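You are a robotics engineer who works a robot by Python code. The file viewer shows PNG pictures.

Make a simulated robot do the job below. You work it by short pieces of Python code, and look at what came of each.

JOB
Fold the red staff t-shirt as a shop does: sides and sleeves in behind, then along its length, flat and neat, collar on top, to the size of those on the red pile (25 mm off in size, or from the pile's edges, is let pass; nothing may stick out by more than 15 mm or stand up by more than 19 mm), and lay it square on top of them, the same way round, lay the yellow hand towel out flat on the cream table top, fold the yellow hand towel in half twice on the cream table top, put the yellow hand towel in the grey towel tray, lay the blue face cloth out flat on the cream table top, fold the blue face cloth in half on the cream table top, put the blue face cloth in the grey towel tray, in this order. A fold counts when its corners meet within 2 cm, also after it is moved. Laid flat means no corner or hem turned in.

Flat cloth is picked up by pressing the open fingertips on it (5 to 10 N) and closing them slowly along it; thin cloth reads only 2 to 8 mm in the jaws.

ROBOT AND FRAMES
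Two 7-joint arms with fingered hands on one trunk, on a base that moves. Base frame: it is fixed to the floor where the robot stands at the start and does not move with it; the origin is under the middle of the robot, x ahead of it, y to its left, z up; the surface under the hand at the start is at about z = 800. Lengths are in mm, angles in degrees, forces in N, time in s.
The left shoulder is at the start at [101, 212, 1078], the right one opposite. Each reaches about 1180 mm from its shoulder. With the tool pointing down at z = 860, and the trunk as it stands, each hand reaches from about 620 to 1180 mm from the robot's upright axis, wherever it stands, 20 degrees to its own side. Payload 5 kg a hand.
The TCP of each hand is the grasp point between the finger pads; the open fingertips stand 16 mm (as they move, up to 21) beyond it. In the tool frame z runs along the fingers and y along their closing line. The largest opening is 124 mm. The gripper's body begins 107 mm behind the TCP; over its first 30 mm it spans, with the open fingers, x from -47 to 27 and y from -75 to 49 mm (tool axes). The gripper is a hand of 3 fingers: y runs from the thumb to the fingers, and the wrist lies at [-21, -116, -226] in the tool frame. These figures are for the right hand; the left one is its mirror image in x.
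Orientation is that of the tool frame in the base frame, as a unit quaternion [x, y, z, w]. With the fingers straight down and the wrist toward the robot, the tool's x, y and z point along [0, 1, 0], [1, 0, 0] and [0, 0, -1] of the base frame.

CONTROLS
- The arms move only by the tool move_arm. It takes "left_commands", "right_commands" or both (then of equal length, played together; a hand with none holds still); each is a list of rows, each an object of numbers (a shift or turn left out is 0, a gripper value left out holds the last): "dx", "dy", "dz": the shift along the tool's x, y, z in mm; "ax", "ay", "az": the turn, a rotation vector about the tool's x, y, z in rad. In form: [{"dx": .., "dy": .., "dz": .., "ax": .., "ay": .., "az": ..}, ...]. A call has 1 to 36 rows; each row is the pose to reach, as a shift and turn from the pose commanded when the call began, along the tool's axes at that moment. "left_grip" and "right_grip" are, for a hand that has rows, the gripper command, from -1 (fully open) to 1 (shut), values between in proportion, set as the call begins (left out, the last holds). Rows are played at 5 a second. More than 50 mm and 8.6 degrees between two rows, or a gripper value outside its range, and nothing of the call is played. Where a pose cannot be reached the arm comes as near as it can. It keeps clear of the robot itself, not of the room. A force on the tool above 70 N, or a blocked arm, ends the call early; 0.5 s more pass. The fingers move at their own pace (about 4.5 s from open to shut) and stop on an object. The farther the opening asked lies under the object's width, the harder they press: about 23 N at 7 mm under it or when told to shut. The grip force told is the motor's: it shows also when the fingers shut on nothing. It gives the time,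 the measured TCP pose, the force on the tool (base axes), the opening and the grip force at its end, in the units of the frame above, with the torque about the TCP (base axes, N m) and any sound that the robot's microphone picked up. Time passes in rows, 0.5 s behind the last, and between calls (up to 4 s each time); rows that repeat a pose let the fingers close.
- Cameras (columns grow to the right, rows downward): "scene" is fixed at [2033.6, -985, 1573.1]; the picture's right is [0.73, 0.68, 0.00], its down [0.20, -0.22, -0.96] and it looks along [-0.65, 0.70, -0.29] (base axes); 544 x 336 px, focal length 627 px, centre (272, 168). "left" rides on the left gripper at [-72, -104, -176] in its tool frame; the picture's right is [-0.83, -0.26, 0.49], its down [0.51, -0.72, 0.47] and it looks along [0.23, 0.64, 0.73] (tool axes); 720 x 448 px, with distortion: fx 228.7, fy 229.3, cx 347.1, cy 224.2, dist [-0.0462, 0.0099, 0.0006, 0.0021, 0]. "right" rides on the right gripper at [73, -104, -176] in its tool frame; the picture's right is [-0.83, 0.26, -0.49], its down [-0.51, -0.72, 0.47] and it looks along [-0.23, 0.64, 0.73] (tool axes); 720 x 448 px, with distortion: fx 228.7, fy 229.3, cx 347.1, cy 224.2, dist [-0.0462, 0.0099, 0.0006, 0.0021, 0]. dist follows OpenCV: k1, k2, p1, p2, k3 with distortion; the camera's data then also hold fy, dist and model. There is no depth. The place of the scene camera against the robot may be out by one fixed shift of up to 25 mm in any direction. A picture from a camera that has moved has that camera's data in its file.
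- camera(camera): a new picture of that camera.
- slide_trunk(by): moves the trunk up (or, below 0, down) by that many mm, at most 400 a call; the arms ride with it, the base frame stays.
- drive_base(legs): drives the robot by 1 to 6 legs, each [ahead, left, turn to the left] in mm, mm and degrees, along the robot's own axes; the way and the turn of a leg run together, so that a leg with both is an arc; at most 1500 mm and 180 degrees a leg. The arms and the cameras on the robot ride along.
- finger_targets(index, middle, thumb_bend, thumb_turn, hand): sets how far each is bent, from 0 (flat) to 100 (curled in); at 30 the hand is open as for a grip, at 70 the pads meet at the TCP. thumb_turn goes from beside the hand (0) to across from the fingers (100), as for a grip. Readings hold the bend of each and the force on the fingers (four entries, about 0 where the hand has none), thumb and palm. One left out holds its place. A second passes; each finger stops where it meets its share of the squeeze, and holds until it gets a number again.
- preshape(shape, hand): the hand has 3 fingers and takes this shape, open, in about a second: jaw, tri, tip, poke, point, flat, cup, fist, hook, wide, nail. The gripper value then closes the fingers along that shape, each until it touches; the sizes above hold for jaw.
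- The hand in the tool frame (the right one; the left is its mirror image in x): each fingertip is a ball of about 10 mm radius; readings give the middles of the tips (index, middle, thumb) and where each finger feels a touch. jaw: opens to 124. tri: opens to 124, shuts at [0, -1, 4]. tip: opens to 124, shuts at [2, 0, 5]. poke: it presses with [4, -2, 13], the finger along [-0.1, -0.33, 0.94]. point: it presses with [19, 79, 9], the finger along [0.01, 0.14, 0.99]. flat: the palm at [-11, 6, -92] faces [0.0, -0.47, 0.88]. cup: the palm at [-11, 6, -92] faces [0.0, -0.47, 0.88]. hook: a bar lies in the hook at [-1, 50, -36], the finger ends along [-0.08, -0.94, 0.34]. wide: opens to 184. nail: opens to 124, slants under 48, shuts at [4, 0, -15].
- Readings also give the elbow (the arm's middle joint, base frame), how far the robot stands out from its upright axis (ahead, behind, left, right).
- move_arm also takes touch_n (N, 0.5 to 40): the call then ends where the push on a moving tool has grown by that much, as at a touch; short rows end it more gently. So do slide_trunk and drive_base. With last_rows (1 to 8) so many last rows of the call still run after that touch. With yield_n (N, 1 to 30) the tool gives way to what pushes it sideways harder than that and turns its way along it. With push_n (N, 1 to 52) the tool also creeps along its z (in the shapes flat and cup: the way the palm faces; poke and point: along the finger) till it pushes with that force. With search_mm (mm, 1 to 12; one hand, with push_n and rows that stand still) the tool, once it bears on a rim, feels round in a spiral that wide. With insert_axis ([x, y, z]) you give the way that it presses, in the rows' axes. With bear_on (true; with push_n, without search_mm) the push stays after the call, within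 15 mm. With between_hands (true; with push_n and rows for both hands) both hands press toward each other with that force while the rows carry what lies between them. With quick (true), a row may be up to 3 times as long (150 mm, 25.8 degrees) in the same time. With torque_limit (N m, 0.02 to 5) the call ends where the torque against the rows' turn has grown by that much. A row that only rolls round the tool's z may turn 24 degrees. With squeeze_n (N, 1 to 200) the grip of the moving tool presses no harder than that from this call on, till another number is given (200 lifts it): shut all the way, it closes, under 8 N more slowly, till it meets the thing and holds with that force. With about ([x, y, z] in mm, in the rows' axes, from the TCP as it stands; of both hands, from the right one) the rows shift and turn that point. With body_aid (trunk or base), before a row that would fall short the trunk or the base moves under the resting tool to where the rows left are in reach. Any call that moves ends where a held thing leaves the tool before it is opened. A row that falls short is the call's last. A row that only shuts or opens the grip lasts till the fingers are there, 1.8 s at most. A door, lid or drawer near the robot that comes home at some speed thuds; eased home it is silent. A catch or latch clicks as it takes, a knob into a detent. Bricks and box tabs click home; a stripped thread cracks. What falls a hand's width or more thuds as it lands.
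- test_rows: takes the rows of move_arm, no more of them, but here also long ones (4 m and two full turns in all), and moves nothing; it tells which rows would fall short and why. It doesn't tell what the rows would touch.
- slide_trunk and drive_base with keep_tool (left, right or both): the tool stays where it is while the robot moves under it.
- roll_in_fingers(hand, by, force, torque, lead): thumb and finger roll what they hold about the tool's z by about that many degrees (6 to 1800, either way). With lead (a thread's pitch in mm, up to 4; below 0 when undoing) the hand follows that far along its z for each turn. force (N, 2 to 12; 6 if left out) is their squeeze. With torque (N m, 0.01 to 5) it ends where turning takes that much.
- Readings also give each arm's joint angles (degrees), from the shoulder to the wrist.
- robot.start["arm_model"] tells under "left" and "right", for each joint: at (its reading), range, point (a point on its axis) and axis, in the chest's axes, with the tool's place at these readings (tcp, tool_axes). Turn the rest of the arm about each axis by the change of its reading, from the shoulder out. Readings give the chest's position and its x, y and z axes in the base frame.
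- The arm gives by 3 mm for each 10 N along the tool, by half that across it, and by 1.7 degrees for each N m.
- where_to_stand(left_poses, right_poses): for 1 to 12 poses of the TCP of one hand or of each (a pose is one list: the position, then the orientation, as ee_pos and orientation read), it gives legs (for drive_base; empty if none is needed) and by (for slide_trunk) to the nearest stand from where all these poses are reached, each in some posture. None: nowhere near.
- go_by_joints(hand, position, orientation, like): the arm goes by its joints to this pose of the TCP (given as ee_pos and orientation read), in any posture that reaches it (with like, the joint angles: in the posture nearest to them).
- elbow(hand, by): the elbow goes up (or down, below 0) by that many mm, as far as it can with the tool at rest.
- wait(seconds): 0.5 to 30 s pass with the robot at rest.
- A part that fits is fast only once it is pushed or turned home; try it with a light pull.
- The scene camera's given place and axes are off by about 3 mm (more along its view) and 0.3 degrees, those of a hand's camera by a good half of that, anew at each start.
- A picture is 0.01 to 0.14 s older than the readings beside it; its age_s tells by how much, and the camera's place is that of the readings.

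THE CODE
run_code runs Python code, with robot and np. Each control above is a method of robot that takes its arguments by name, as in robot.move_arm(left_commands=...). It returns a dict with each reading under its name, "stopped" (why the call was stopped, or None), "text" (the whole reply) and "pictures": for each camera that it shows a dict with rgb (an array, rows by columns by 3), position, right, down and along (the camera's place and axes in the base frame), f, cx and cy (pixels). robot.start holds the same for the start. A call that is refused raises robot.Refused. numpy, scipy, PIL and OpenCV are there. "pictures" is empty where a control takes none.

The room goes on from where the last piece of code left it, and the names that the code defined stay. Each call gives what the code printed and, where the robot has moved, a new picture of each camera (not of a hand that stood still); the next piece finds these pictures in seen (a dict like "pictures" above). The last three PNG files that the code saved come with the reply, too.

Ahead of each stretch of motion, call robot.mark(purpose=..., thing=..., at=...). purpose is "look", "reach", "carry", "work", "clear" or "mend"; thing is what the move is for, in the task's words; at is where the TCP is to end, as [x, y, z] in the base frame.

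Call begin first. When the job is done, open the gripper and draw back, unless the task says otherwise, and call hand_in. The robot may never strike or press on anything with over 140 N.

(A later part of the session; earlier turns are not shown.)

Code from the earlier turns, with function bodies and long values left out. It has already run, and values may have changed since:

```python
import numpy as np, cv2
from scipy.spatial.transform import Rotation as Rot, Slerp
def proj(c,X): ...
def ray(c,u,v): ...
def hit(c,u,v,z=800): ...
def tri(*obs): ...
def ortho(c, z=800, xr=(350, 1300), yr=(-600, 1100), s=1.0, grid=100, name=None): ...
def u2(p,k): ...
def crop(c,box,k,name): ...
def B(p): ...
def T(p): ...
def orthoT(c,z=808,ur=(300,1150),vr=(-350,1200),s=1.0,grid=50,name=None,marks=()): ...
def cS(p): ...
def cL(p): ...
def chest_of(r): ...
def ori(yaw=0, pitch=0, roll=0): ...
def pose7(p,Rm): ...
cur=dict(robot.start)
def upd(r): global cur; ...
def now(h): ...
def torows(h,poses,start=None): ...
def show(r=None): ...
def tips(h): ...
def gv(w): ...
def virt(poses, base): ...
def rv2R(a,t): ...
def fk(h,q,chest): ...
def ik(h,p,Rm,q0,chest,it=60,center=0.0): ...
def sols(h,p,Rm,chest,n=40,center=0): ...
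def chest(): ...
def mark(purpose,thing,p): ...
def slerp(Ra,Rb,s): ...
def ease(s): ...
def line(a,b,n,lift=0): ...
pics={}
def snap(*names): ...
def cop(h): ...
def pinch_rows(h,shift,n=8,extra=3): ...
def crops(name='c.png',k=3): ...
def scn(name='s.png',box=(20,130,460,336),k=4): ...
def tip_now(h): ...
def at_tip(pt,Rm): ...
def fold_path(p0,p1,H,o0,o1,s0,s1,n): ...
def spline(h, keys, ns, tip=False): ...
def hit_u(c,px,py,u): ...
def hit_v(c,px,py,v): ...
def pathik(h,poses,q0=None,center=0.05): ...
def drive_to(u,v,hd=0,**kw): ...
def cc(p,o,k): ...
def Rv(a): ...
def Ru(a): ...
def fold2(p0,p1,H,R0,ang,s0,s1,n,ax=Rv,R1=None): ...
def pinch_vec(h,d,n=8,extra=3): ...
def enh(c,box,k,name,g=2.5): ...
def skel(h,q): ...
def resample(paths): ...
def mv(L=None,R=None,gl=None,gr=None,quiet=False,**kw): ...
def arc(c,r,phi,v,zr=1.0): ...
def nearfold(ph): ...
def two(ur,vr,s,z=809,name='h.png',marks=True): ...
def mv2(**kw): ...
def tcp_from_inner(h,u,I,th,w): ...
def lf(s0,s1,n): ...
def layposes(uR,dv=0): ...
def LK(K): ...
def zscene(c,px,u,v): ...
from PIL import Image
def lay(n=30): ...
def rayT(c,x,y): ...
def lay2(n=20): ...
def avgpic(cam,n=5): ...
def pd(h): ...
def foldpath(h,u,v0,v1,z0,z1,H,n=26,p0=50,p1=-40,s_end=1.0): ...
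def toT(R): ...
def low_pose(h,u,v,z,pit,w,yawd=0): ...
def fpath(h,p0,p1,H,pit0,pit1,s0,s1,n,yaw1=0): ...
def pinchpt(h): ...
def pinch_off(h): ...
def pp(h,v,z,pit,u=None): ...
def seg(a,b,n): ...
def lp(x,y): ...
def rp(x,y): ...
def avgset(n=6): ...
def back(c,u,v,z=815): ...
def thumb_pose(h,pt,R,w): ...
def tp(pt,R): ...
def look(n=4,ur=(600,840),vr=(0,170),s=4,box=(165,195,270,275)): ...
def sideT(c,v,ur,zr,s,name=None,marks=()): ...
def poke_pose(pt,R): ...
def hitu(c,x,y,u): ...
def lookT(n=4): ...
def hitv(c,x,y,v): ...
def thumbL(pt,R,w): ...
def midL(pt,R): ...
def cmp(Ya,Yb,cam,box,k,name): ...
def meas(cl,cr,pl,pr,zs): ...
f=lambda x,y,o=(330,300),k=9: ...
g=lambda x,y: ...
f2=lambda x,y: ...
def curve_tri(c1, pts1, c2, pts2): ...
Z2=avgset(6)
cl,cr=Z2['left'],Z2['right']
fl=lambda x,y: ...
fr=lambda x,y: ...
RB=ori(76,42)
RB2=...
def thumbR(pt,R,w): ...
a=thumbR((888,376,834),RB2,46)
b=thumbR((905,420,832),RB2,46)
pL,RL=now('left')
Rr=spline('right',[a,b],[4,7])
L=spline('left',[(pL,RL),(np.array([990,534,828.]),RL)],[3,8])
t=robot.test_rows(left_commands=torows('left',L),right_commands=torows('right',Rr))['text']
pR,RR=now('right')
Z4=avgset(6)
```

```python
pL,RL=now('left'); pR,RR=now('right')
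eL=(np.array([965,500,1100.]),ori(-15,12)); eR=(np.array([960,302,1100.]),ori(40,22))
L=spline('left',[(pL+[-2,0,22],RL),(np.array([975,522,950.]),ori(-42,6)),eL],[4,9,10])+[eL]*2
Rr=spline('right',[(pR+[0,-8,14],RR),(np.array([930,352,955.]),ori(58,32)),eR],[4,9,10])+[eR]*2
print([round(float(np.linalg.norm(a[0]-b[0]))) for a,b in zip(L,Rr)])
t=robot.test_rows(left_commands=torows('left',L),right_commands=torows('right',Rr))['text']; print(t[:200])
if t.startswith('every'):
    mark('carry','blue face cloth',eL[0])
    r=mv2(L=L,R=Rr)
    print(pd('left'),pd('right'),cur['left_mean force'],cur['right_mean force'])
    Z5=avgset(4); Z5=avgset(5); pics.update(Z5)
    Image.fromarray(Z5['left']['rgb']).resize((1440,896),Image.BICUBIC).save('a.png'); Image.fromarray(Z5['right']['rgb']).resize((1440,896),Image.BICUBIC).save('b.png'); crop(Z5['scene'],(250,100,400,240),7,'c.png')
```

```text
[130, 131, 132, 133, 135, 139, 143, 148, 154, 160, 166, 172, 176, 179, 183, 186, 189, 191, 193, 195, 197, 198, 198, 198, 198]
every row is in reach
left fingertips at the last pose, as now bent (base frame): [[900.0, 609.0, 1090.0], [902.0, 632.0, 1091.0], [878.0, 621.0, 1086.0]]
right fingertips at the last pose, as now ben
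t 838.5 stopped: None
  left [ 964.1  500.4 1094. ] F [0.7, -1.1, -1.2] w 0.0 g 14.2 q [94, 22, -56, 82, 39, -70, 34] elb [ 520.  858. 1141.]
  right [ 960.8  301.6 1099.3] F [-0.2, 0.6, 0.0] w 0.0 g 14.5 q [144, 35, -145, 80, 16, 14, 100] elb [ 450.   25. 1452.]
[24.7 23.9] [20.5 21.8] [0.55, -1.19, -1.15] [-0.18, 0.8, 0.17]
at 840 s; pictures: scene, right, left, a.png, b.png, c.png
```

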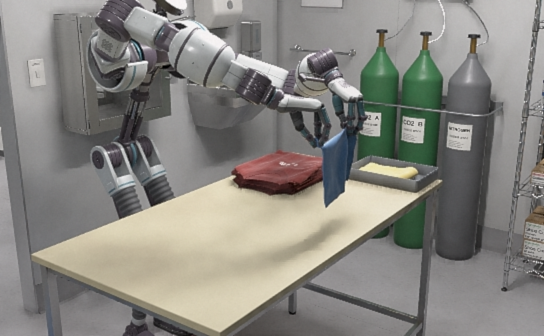

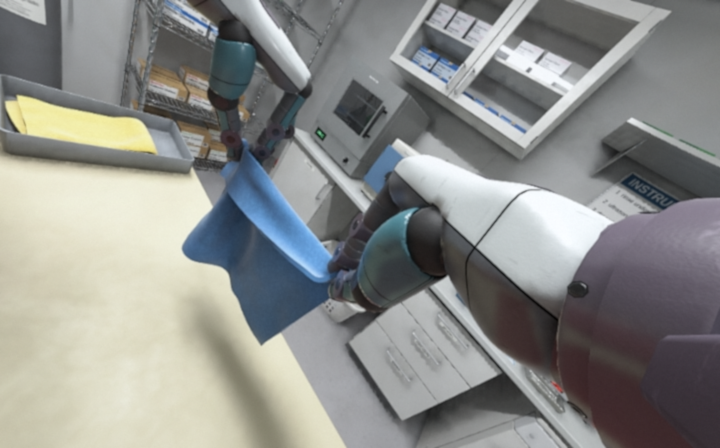

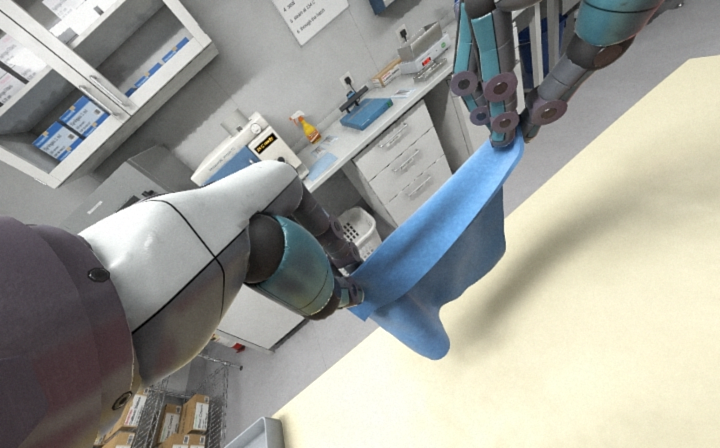

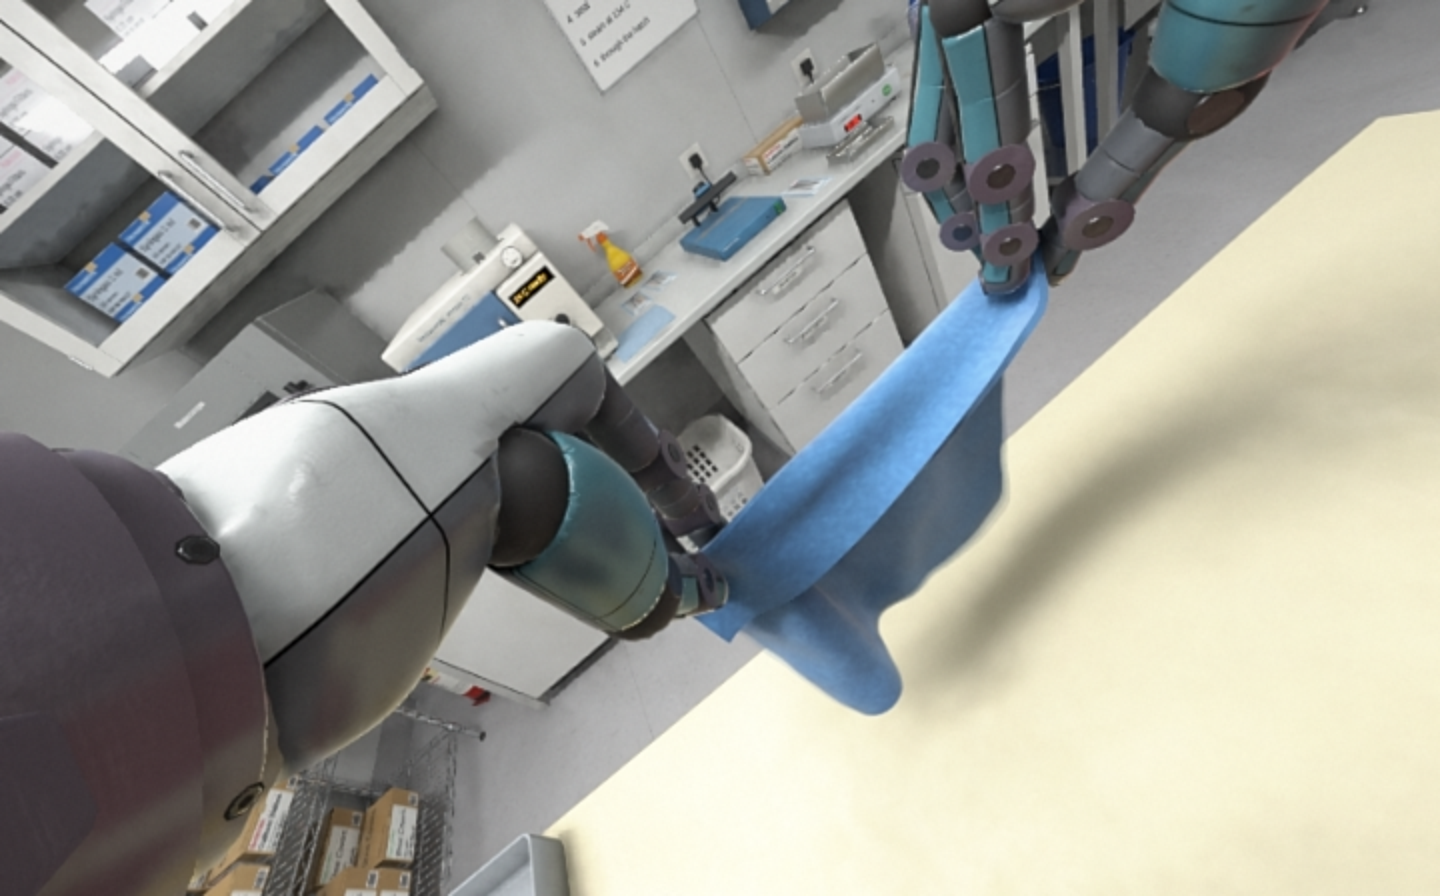

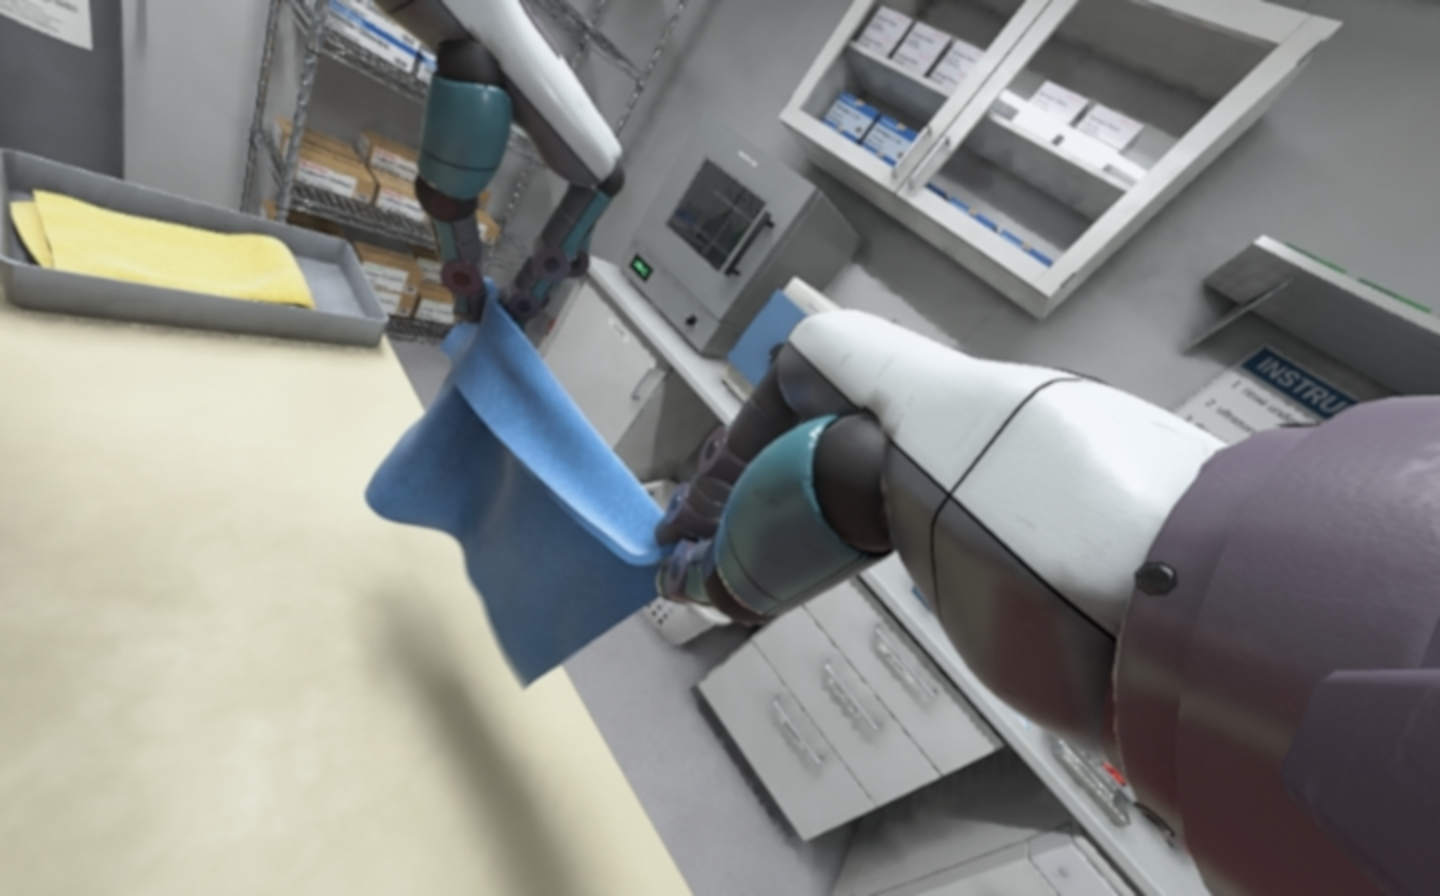

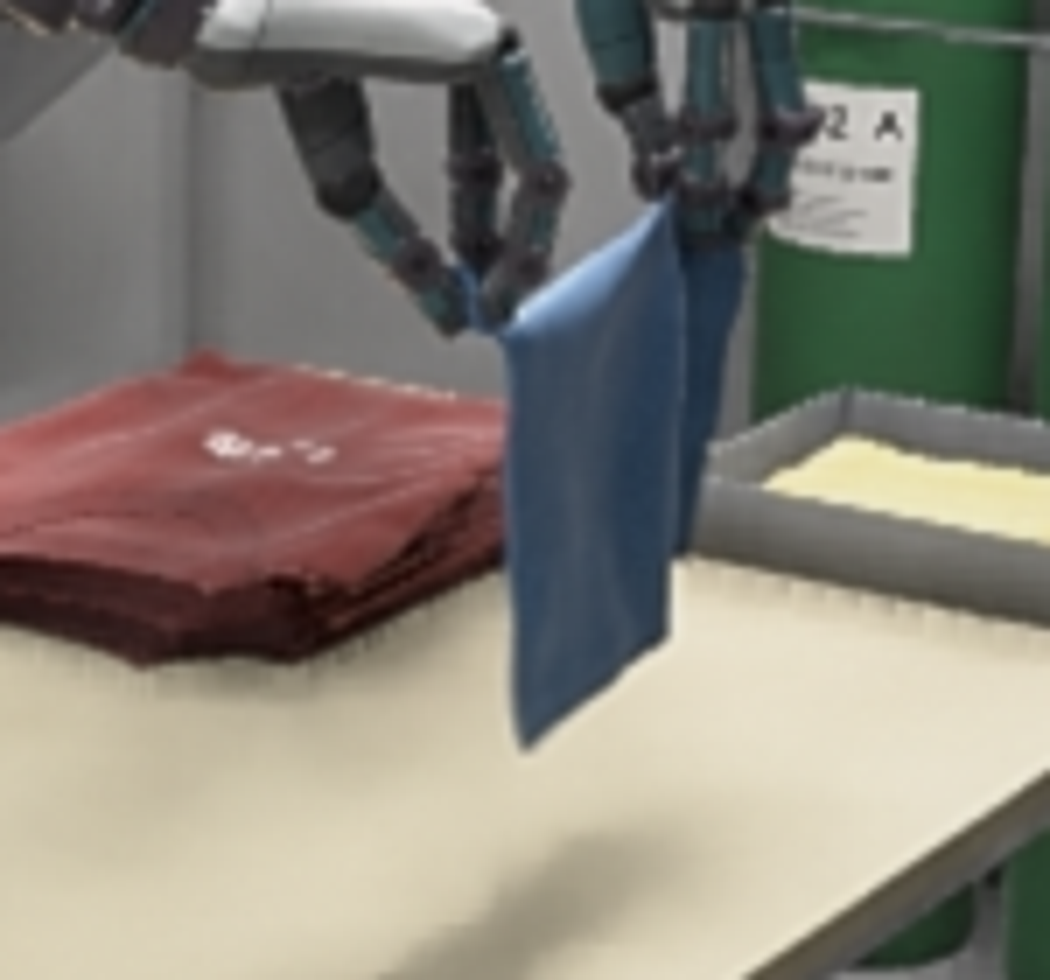

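```python
cl,cr,cs=Z5['left'],Z5['right'],Z5['scene']
h2=lambda x,y:(x/2-.5,y/2-.5); fs=lambda x,y:f(x,y,(250,100),7)
X,res=tri((cl,*h2(1003,495)),(cr,*h2(525,686)),(cs,*fs(525,750))); print('C',T(X).round(0),res)
X,res=tri((cl,*h2(1003,495)),(cr,*h2(525,686))); print('C',T(X).round(0),res)
zb=T(X)[2]
print('left', [T(hit(cl,*h2(*p),zb)).round(0)[:2].tolist() for p in ((1003,495),(970,540),(920,582),(885,610),(880,635),(900,680),(885,712),(855,708),(810,682))])
print('right',[T(hit(cr,*h2(*p),zb)).round(0)[:2].tolist() for p in ((525,686),(495,635),(470,585),(458,542),(420,526),(380,517),(366,495),(385,460))])
print('scene',[T(hit(cs,*fs(*p),zb)).round(0)[:2].tolist() for p in ((525,750),(670,630),(685,555),(700,520))])
X,res=tri((cl,*h2(728,641)),(cr,*h2(443,348))); print('A?',T(X).round(0),res)
crop(cs,(315,120,365,215),10,'a.png'); crop(cl,(330,250,470,370),8,'b.png')
print(tips('left').round(0),tips('right').round(0))
```

```text
C [978. 323. 899.] [np.float64(11.2), np.float64(8.0), np.float64(6.8)]
C [975. 326. 910.] [np.float64(8.7), np.float64(8.7)]
left [[985.0, 324.0], [975.0, 366.0], [975.0, 413.0], [976.0, 445.0], [964.0, 459.0], [934.0, 469.0], [925.0, 489.0], [938.0, 504.0], [970.0, 520.0]]
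right [[965.0, 325.0], [962.0, 367.0], [962.0, 410.0], [969.0, 450.0], [947.0, 471.0], [923.0, 485.0], [920.0, 508.0], [943.0, 542.0]]
scene [[993.0, 286.0], [966.0, 459.0], [917.0, 561.0], [896.0, 615.0]]
A? [ 946.  522. 1042.] [np.float64(2.4), np.float64(2.4)]
[[ 966.  489. 1091.]
 [ 972.  514. 1089.]
 [ 950.  507. 1086.]] [[ 957.  310. 1096.]
 [ 973.  293. 1096.]
 [ 953.  291. 1089.]]
at 840 s; pictures: a.png, b.png
```

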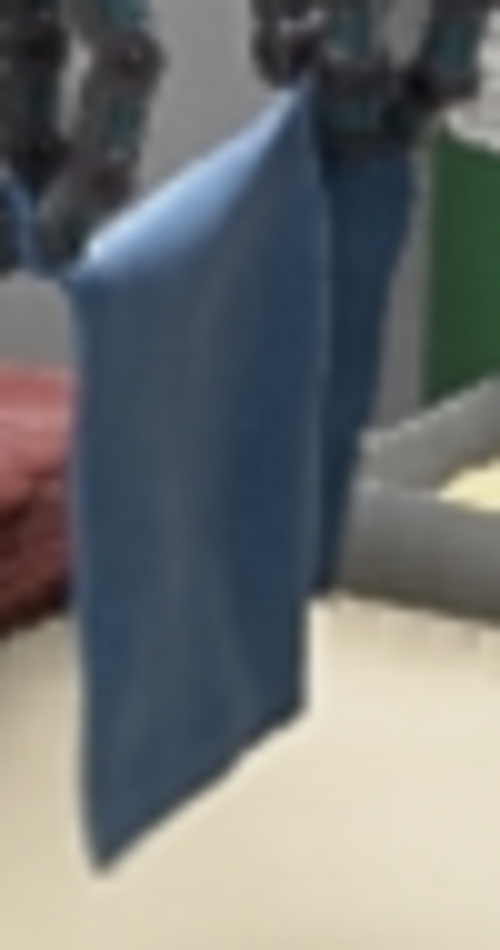

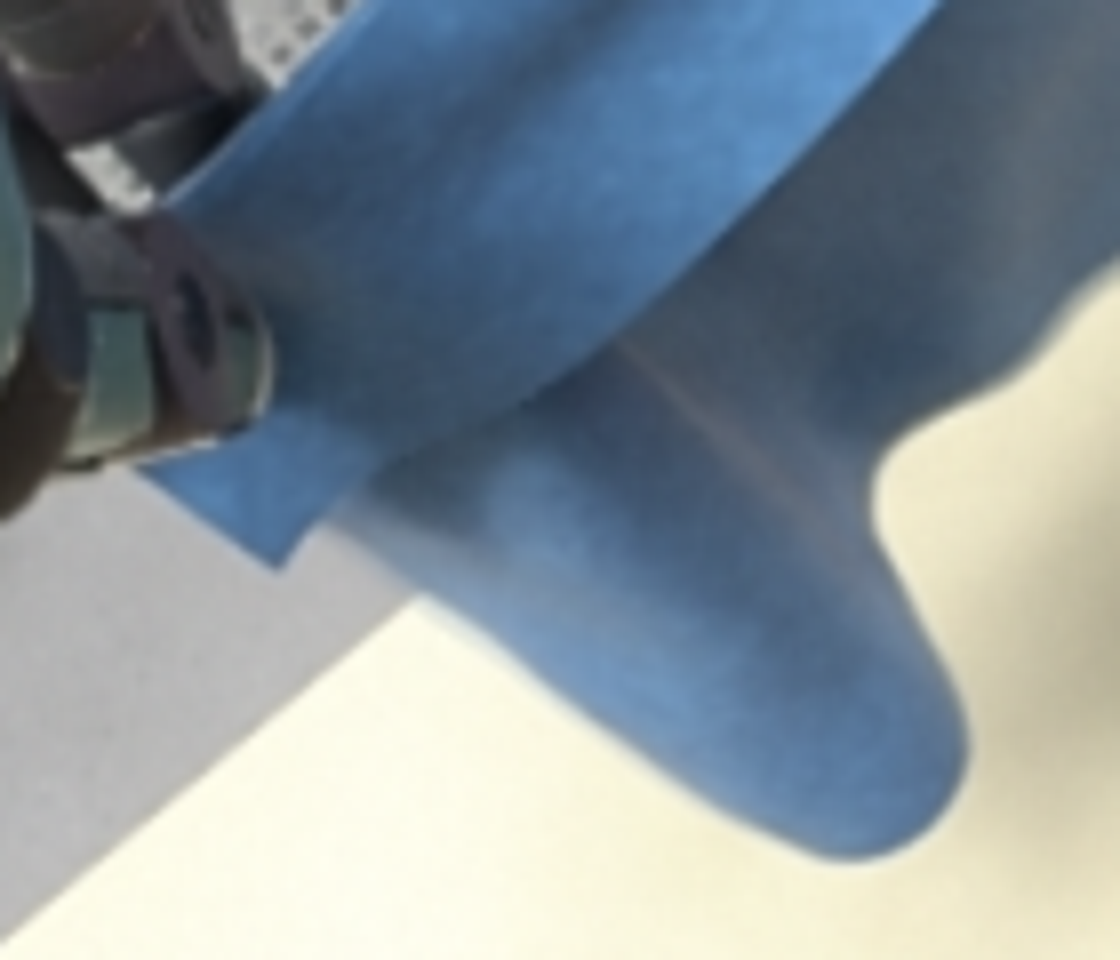

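```python
def K(u,v,z,*o): return (np.array([u,v,z],float),ori(*o))
for ue in (1125,1115,1105):
    Lk=[K(ue-15,494,1060,-3,22),K(ue,491,935,0,28),K(ue-8,490,875,0,26),K(1010,490,868,-2,14),K(815,490,868,-4,0)]
    Rk=[K(ue-15,300,1085,36,36),K(ue,300,978,34,42),K(ue-20,299,912,34,44),K(970,299,878,38,44),K(772,299,872,42,44)]
    ns=[8,6,4,6,10]
    L=spline('left',Lk,ns); Rr=spline('right',Rk,ns)
    t=robot.test_rows(left_commands=torows('left',L),right_commands=torows('right',Rr))['text']; print(ue,t[:260])
    if t.startswith('every'): break
print([round(float(np.linalg.norm(a[0]-b[0]))) for a,b in zip(L,Rr)])
```

```text
1125 every row is in reach
left fingertips at the last pose, as now bent (base frame): [[751.0, 580.0, 864.0], [750.0, 605.0, 863.0], [729.0, 591.0, 864.0]]
right fingertips at the last pose, as now bent (base frame): [[723.0, 403.0, 871.0], [742.0, 389.0, 871.0], 
[199, 198, 198, 197, 197, 196, 196, 196, 196, 196, 196, 196, 196, 196, 196, 196, 196, 195, 194, 194, 194, 194, 195, 195, 196, 196, 196, 196, 196, 196, 196, 196, 196, 196]
at 842 s; pictures: scene
```

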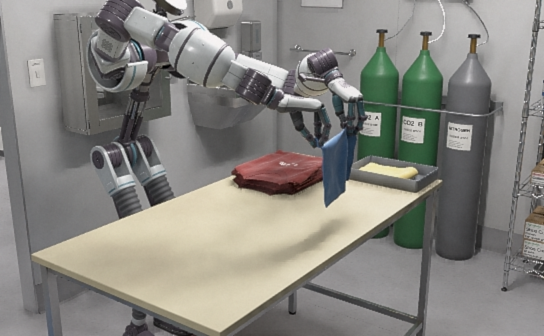

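```python
Lk=[K(1122,494,1052,-3,22),K(1127,491,935,0,28),K(1117,490,875,0,26),K(1010,490,868,-2,14),K(818,490,868,-4,0)]
Rk=[K(1122,300,1082,36,36),K(1127,300,978,34,42),K(1105,299,912,34,44),K(970,299,878,38,44),K(775,299,872,42,44)]
ns=[9,6,4,6,10]
L=spline('left',Lk,ns); Rr=spline('right',Rk,ns)
t=robot.test_rows(left_commands=torows('left',L),right_commands=torows('right',Rr))['text']; print(t[:100])
if t.startswith('every'):
    mark('work','blue face cloth',Lk[-1][0])
    r=mv2(L=L,R=Rr)
    print(pd('left'),pd('right'))
    Z6=avgset(3); Z6=avgset(5); pics.update(Z6)
    crop(Z6['left'],(260,120,560,400),4,'a.png'); crop(Z6['right'],(160,120,460,400),4,'b.png'); crop(Z6['scene'],(240,170,380,260),9,'c.png')
```

```text
every row is in reach
left fingertips at the last pose, as now bent (base frame): [[754.0, 580.0, 86
t 849.4 stopped: None
  left [817.4 490.7 867.9] F [0.2, -0.1, -0.8] w 0.0 g 14.3 q [77, 25, -62, 96, 28, -80, 54] elb [ 452.  877. 1020.]
  right [774.4 300.7 872.4] F [-0.4, 0.0, -0.3] w 0.0 g 13.9 q [61, 60, -62, 102, 31, 6, 31] elb [ 259. -117. 1075.]
[24.7 23.9] [20.5 21.8]
at 849 s; pictures: scene, right, left, a.png, b.png, c.png
```

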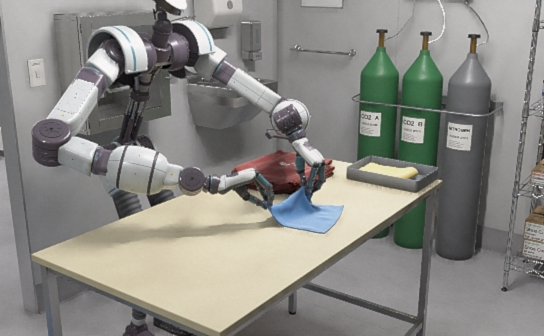

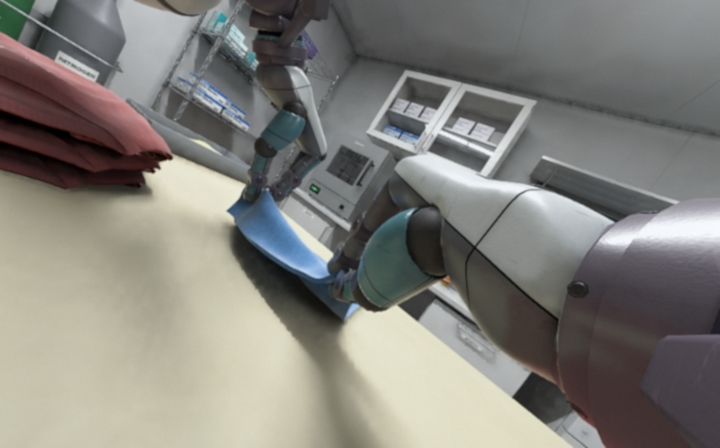

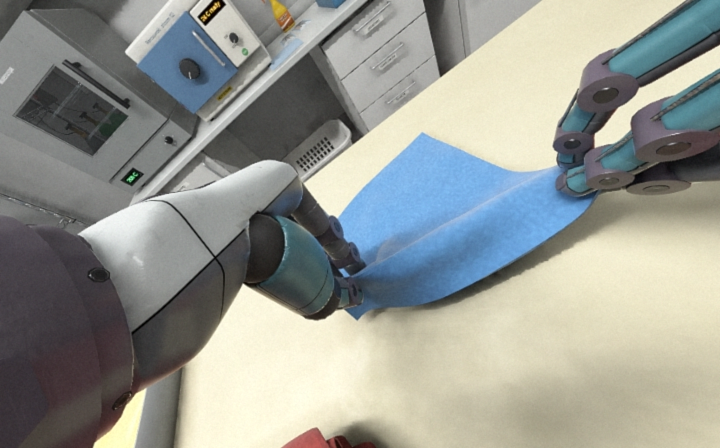

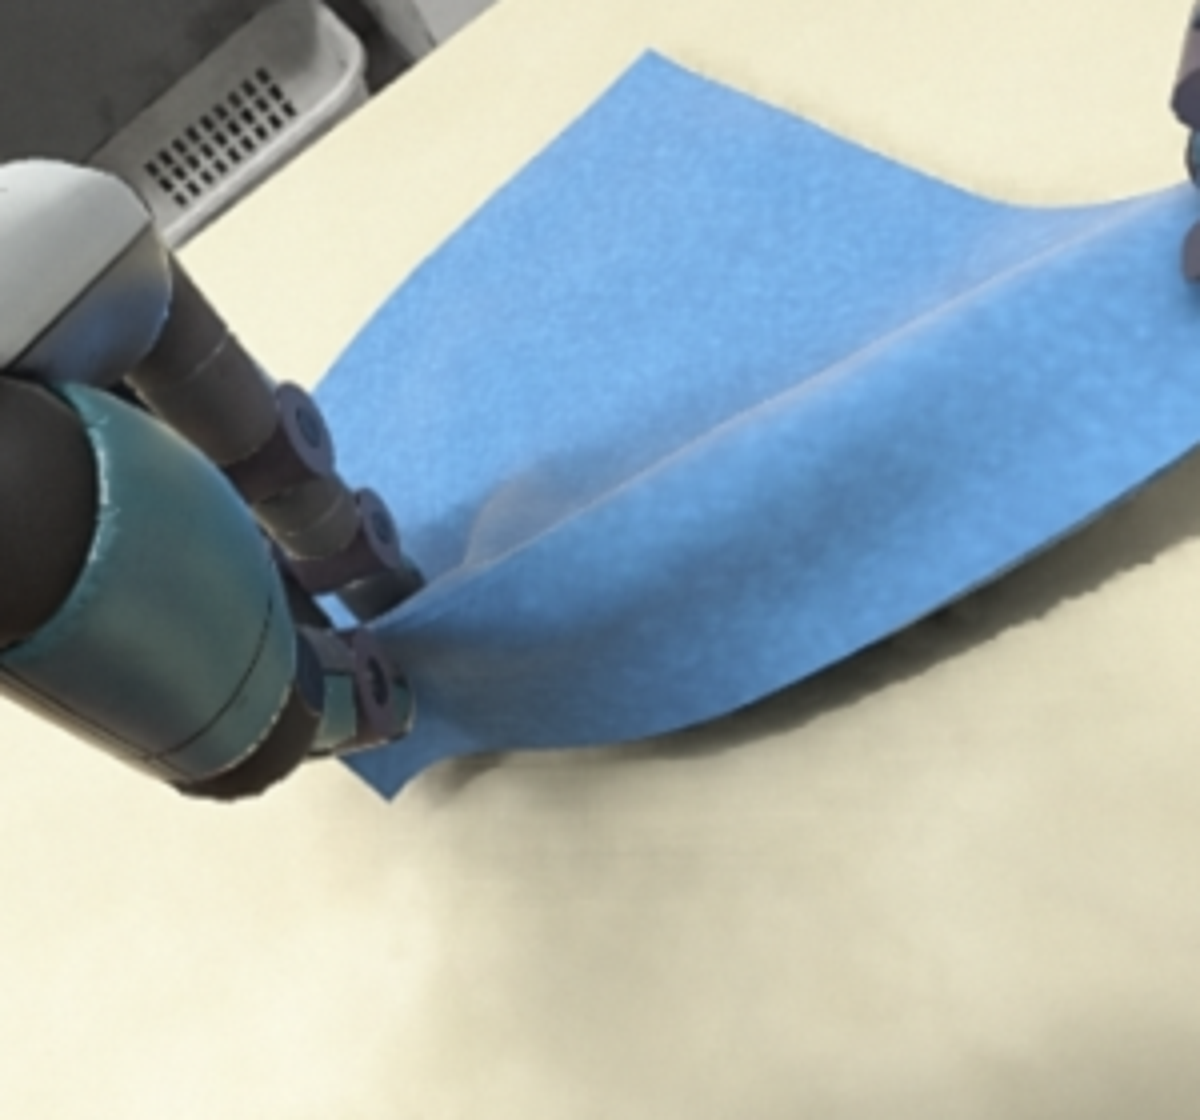

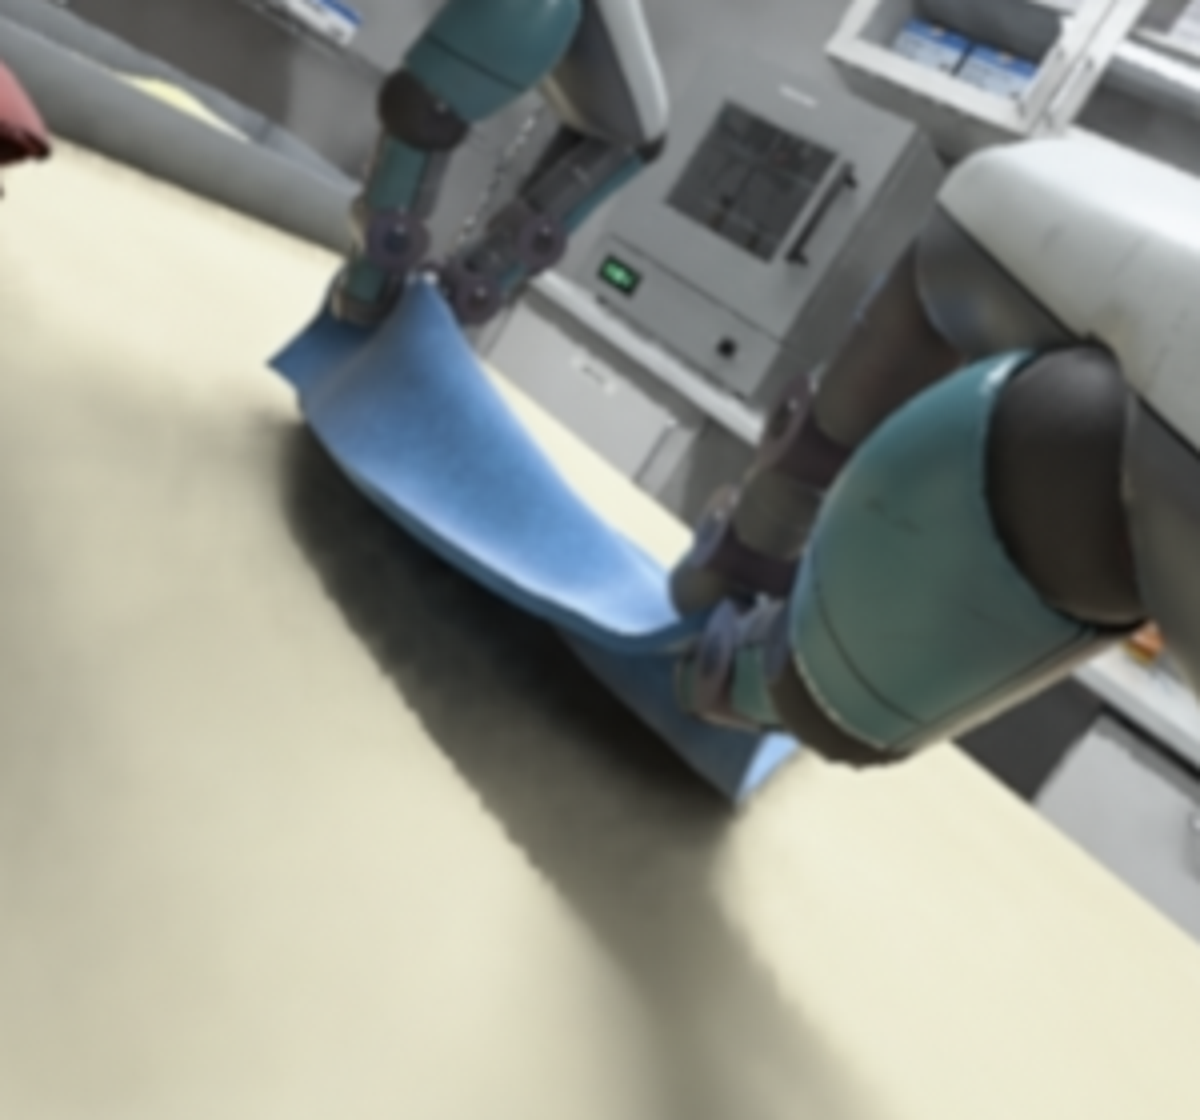

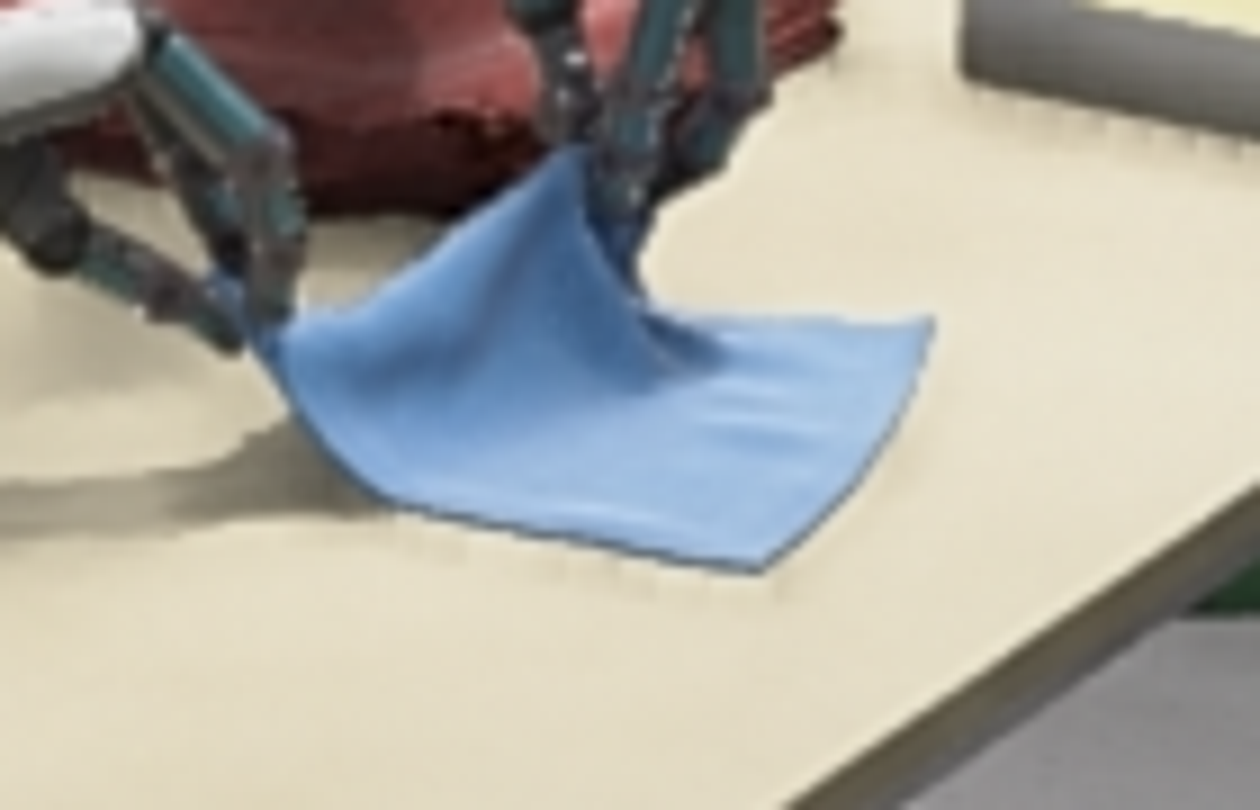

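```python
pL,RL=now('left'); pR,RR=now('right')
eL=K(803,491,826,-4,1); RRe=ori(42,42); eR=thumbR((750,290,819),RRe,0)
print(eR[0].round(0), np.linalg.norm(eL[0]-eR[0]))
L=spline('left',[eL],[8]); Rr=spline('right',[eR],[8])
t=robot.test_rows(left_commands=torows('left',L),right_commands=torows('right',Rr))['text']; print(t[:100])
if t.startswith('every'):
    mark('work','blue face cloth',eL[0])
    r=mv2(L=L,R=Rr)
    r=mv2(L=[now('left')]*5,push_n=4)
    print(tips('left').round(0),tips('right').round(0))
    Z7=avgset(5); pics.update(Z7)
    crop(Z7['left'],(260,100,620,400),3,'a.png'); crop(Z7['right'],(160,120,460,400),4,'b.png'); crop(Z7['scene'],(240,170,380,260),9,'c.png')
```

```text
[754. 293. 829.] 203.61160944341347
every row is in reach
left fingertips at the last pose, as now bent (base frame): [[740.0, 579.0, 82
t 851.5 stopped: None
  left [802.9 492.  826.9] F [0.4, -0.4, 0.1] w 0.0 g 13.8 q [73, 26, -62, 96, 24, -77, 56] elb [433. 884. 997.]
  right [754.  293.5 830.1] F [0.2, 0.1, -0.1] w 0.0 g 13.9 q [58, 60, -62, 101, 30, 6, 30] elb [ 246. -118. 1064.]
t 852.7 stopped: None
  left [803.3 492.  824.2] F [0.0, 0.2, 3.0] w 0.0 g 14.2 q [73, 25, -63, 96, 23, -77, 56] elb [433. 883. 996.]
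  right [753.8 293.4 830.2] F [0.1, -0.1, 0.2] w 0.0 g 14.3 q [58, 60, -62, 101, 30, 6, 30] elb [ 246. -118. 1064.]
[[807. 481. 820.]
 [808. 507. 818.]
 [787. 496. 819.]] [[751. 302. 828.]
 [768. 286. 828.]
 [749. 286. 816.]]
at 853 s; pictures: scene, right, left, a.png, b.png, c.png
```

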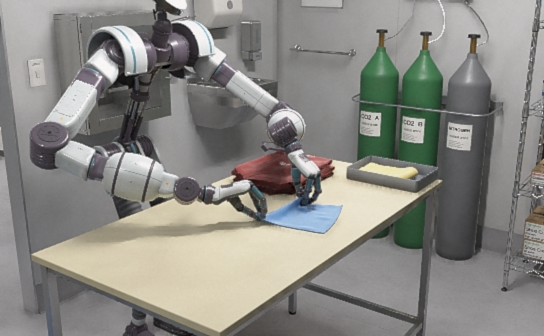

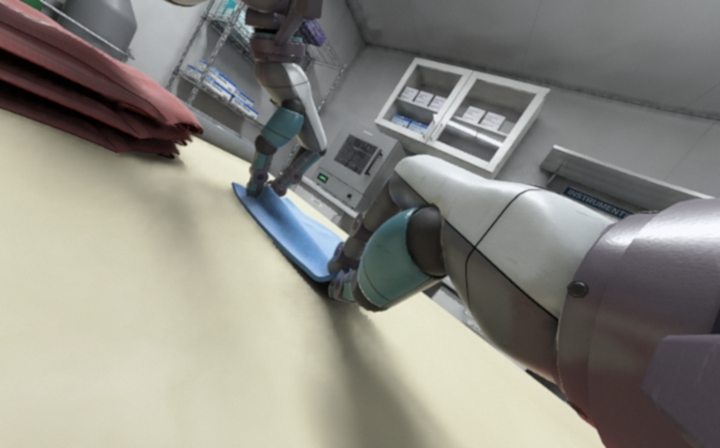

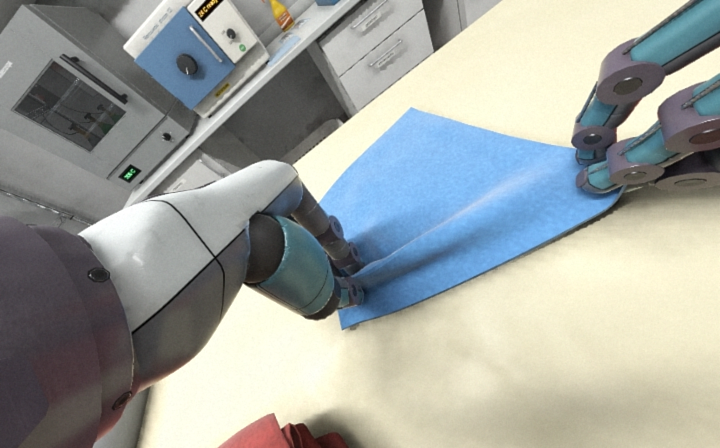

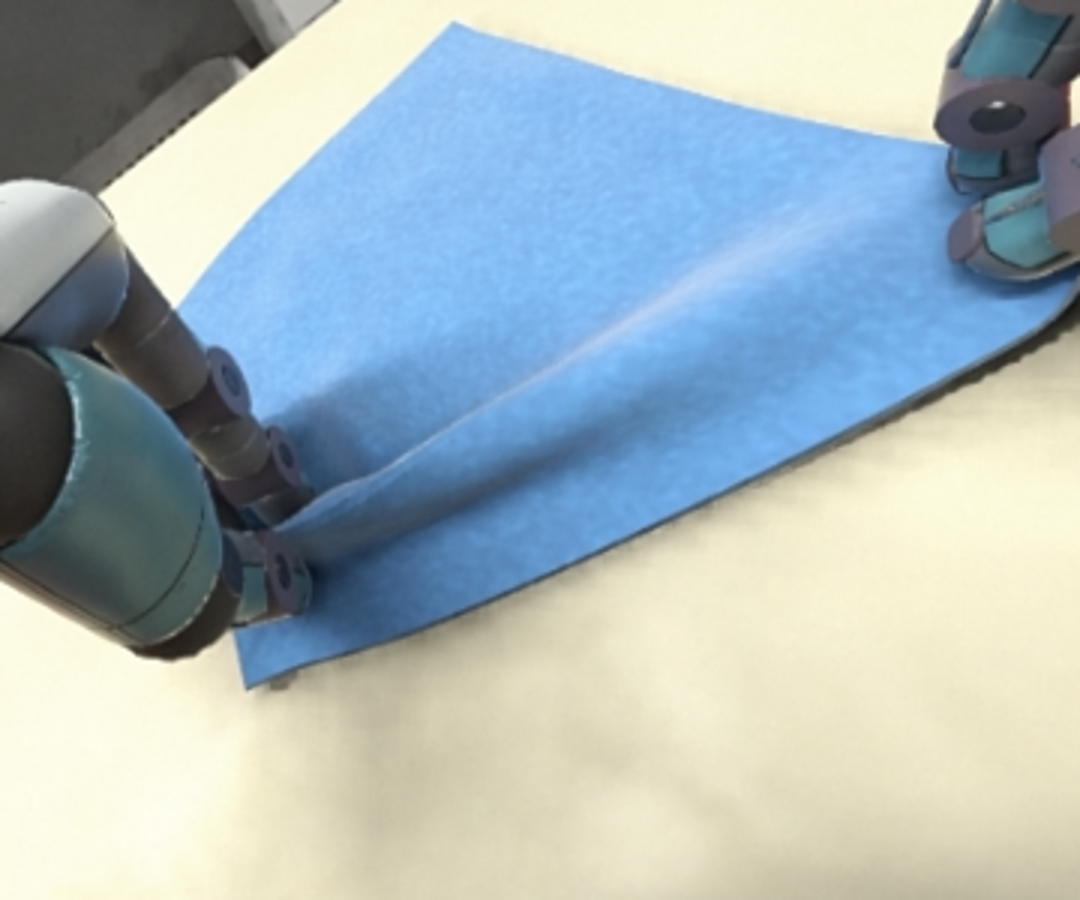

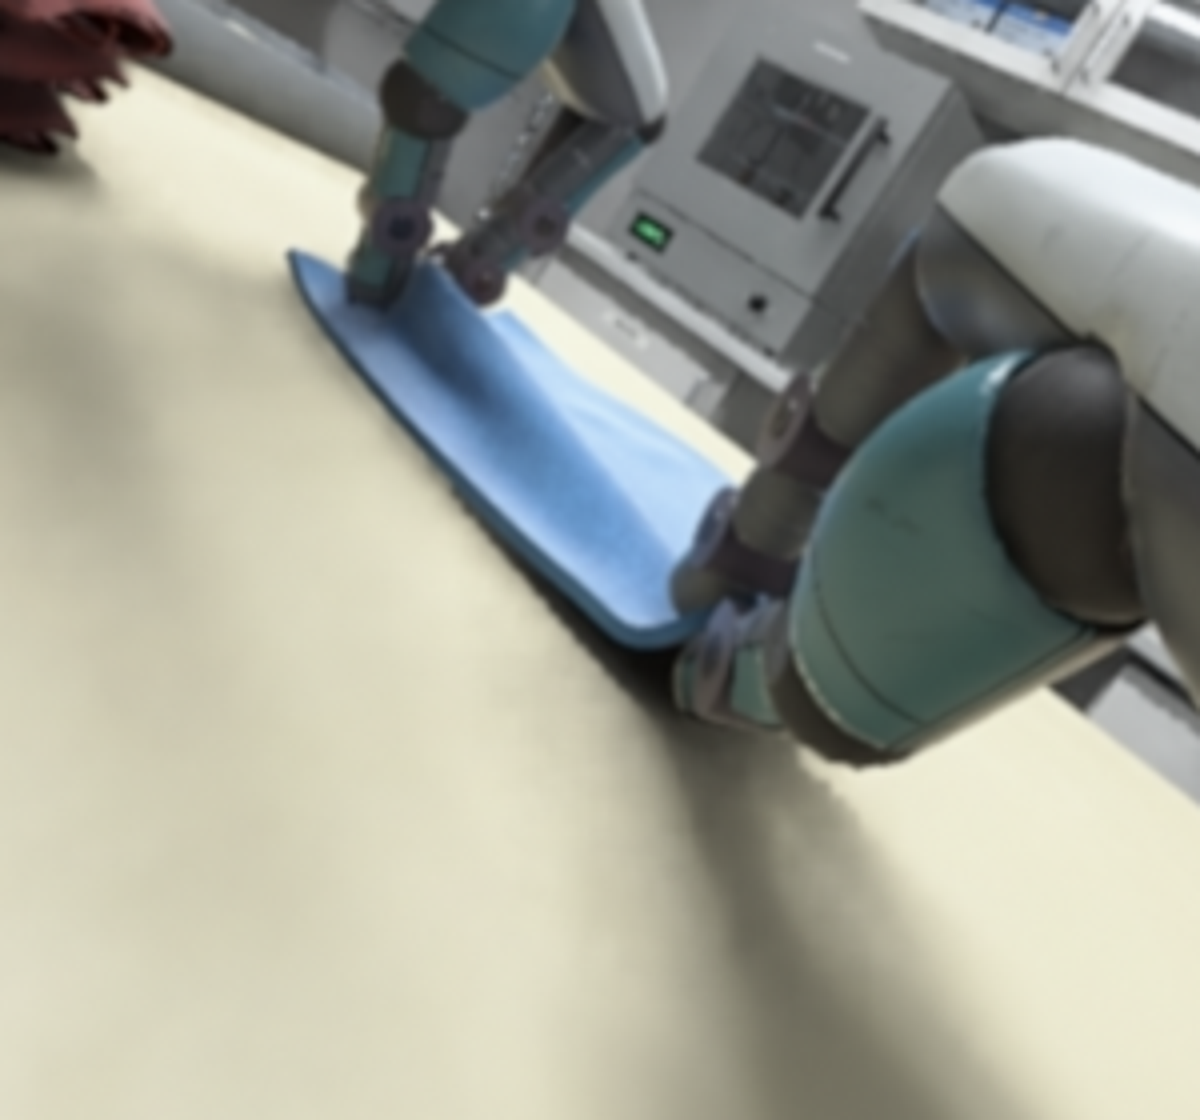

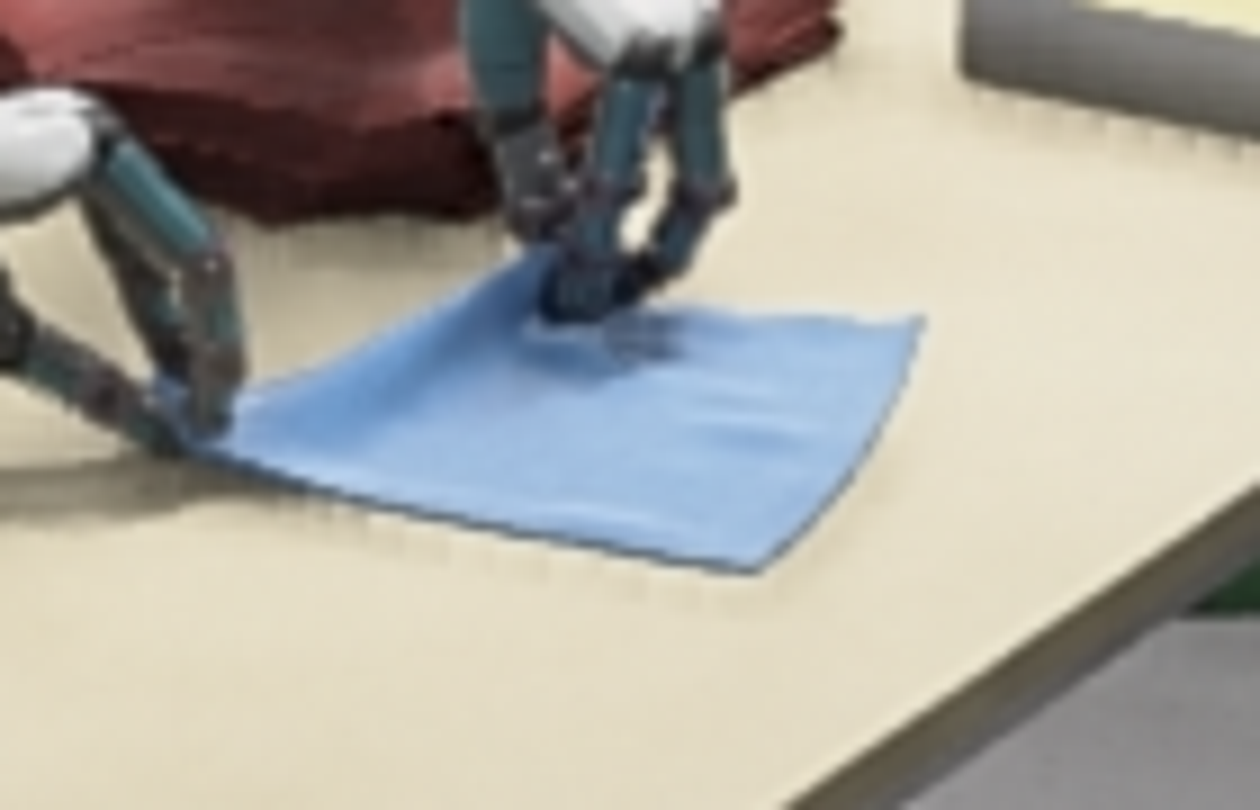

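```python
cl,cs=Z7['left'],Z7['scene']
print('A',T(hit(cl,*f(245,690,(260,100),3),808)).round(0),'C',T(hit(cl,*f(453,21,(260,100),3),807)).round(0),'C s',T(hit(cs,*f(758,572,(240,170),9),807)).round(0),'D s',T(hit(cs,*f(926,318,(240,170),9),807)).round(0))
mark('clear','blue face cloth',now('left')[0])
r=mv(L=pinch_vec('left',[-8,1,0],9,3),gl=gv(54),push_n=4)
print(tips('left').round(0))
pR,RR=now('right'); dR=np.array([np.cos(np.radians(42)),np.sin(np.radians(42)),0])
t0=tips('right')[2]
Rr=[thumbR(t0+[0,0,1],RR,w) for w in (5,11,16,22,27,28)]
Rr+=[thumbR(t0+[0,0,1]-dR*s,RR,28) for s in (4,10,18,27,36,44,50)]
r=mv(R=Rr,gr=gv(28))
Z8=avgset(5); pics.update(Z8)
crop(Z8['left'],(260,100,620,400),3,'a.png'); crop(Z8['right'],(160,120,460,400),4,'b.png'); crop(Z8['scene'],(240,170,380,260),9,'c.png')
```

```text
A [766. 523. 808.] C [987. 322. 807.] C s [972. 321. 807.] D s [895. 573. 807.]
t 856.1 stopped: None
  left [795.9 492.6 819.7] F [0.9, -0.6, 5.2] w 53.8 g 0.0 q [72, 26, -63, 97, 23, -77, 56] elb [428. 885. 992.]
  right [753.6 293.4 830.4] F [0.3, -0.3, 0.2] w 0.0 g 13.8 q [58, 60, -62, 101, 30, 6, 30] elb [ 246. -118. 1064.]
[[832. 481. 815.]
 [833. 506. 815.]
 [757. 495. 814.]]
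t 859.2 stopped: None
  left [795.7 492.6 819.3] F [-0.4, -0.2, 4.5] w 53.0 g 0.0 q [72, 26, -63, 97, 22, -77, 56] elb [428. 885. 992.]
  right [723.6 262.8 836.4] F [0.2, -0.3, 0.2] w 27.9 g 0.1 q [54, 65, -59, 104, 31, 8, 29] elb [ 215. -138. 1083.]
at 859 s; pictures: scene, right, left, a.png, b.png, c.png
```

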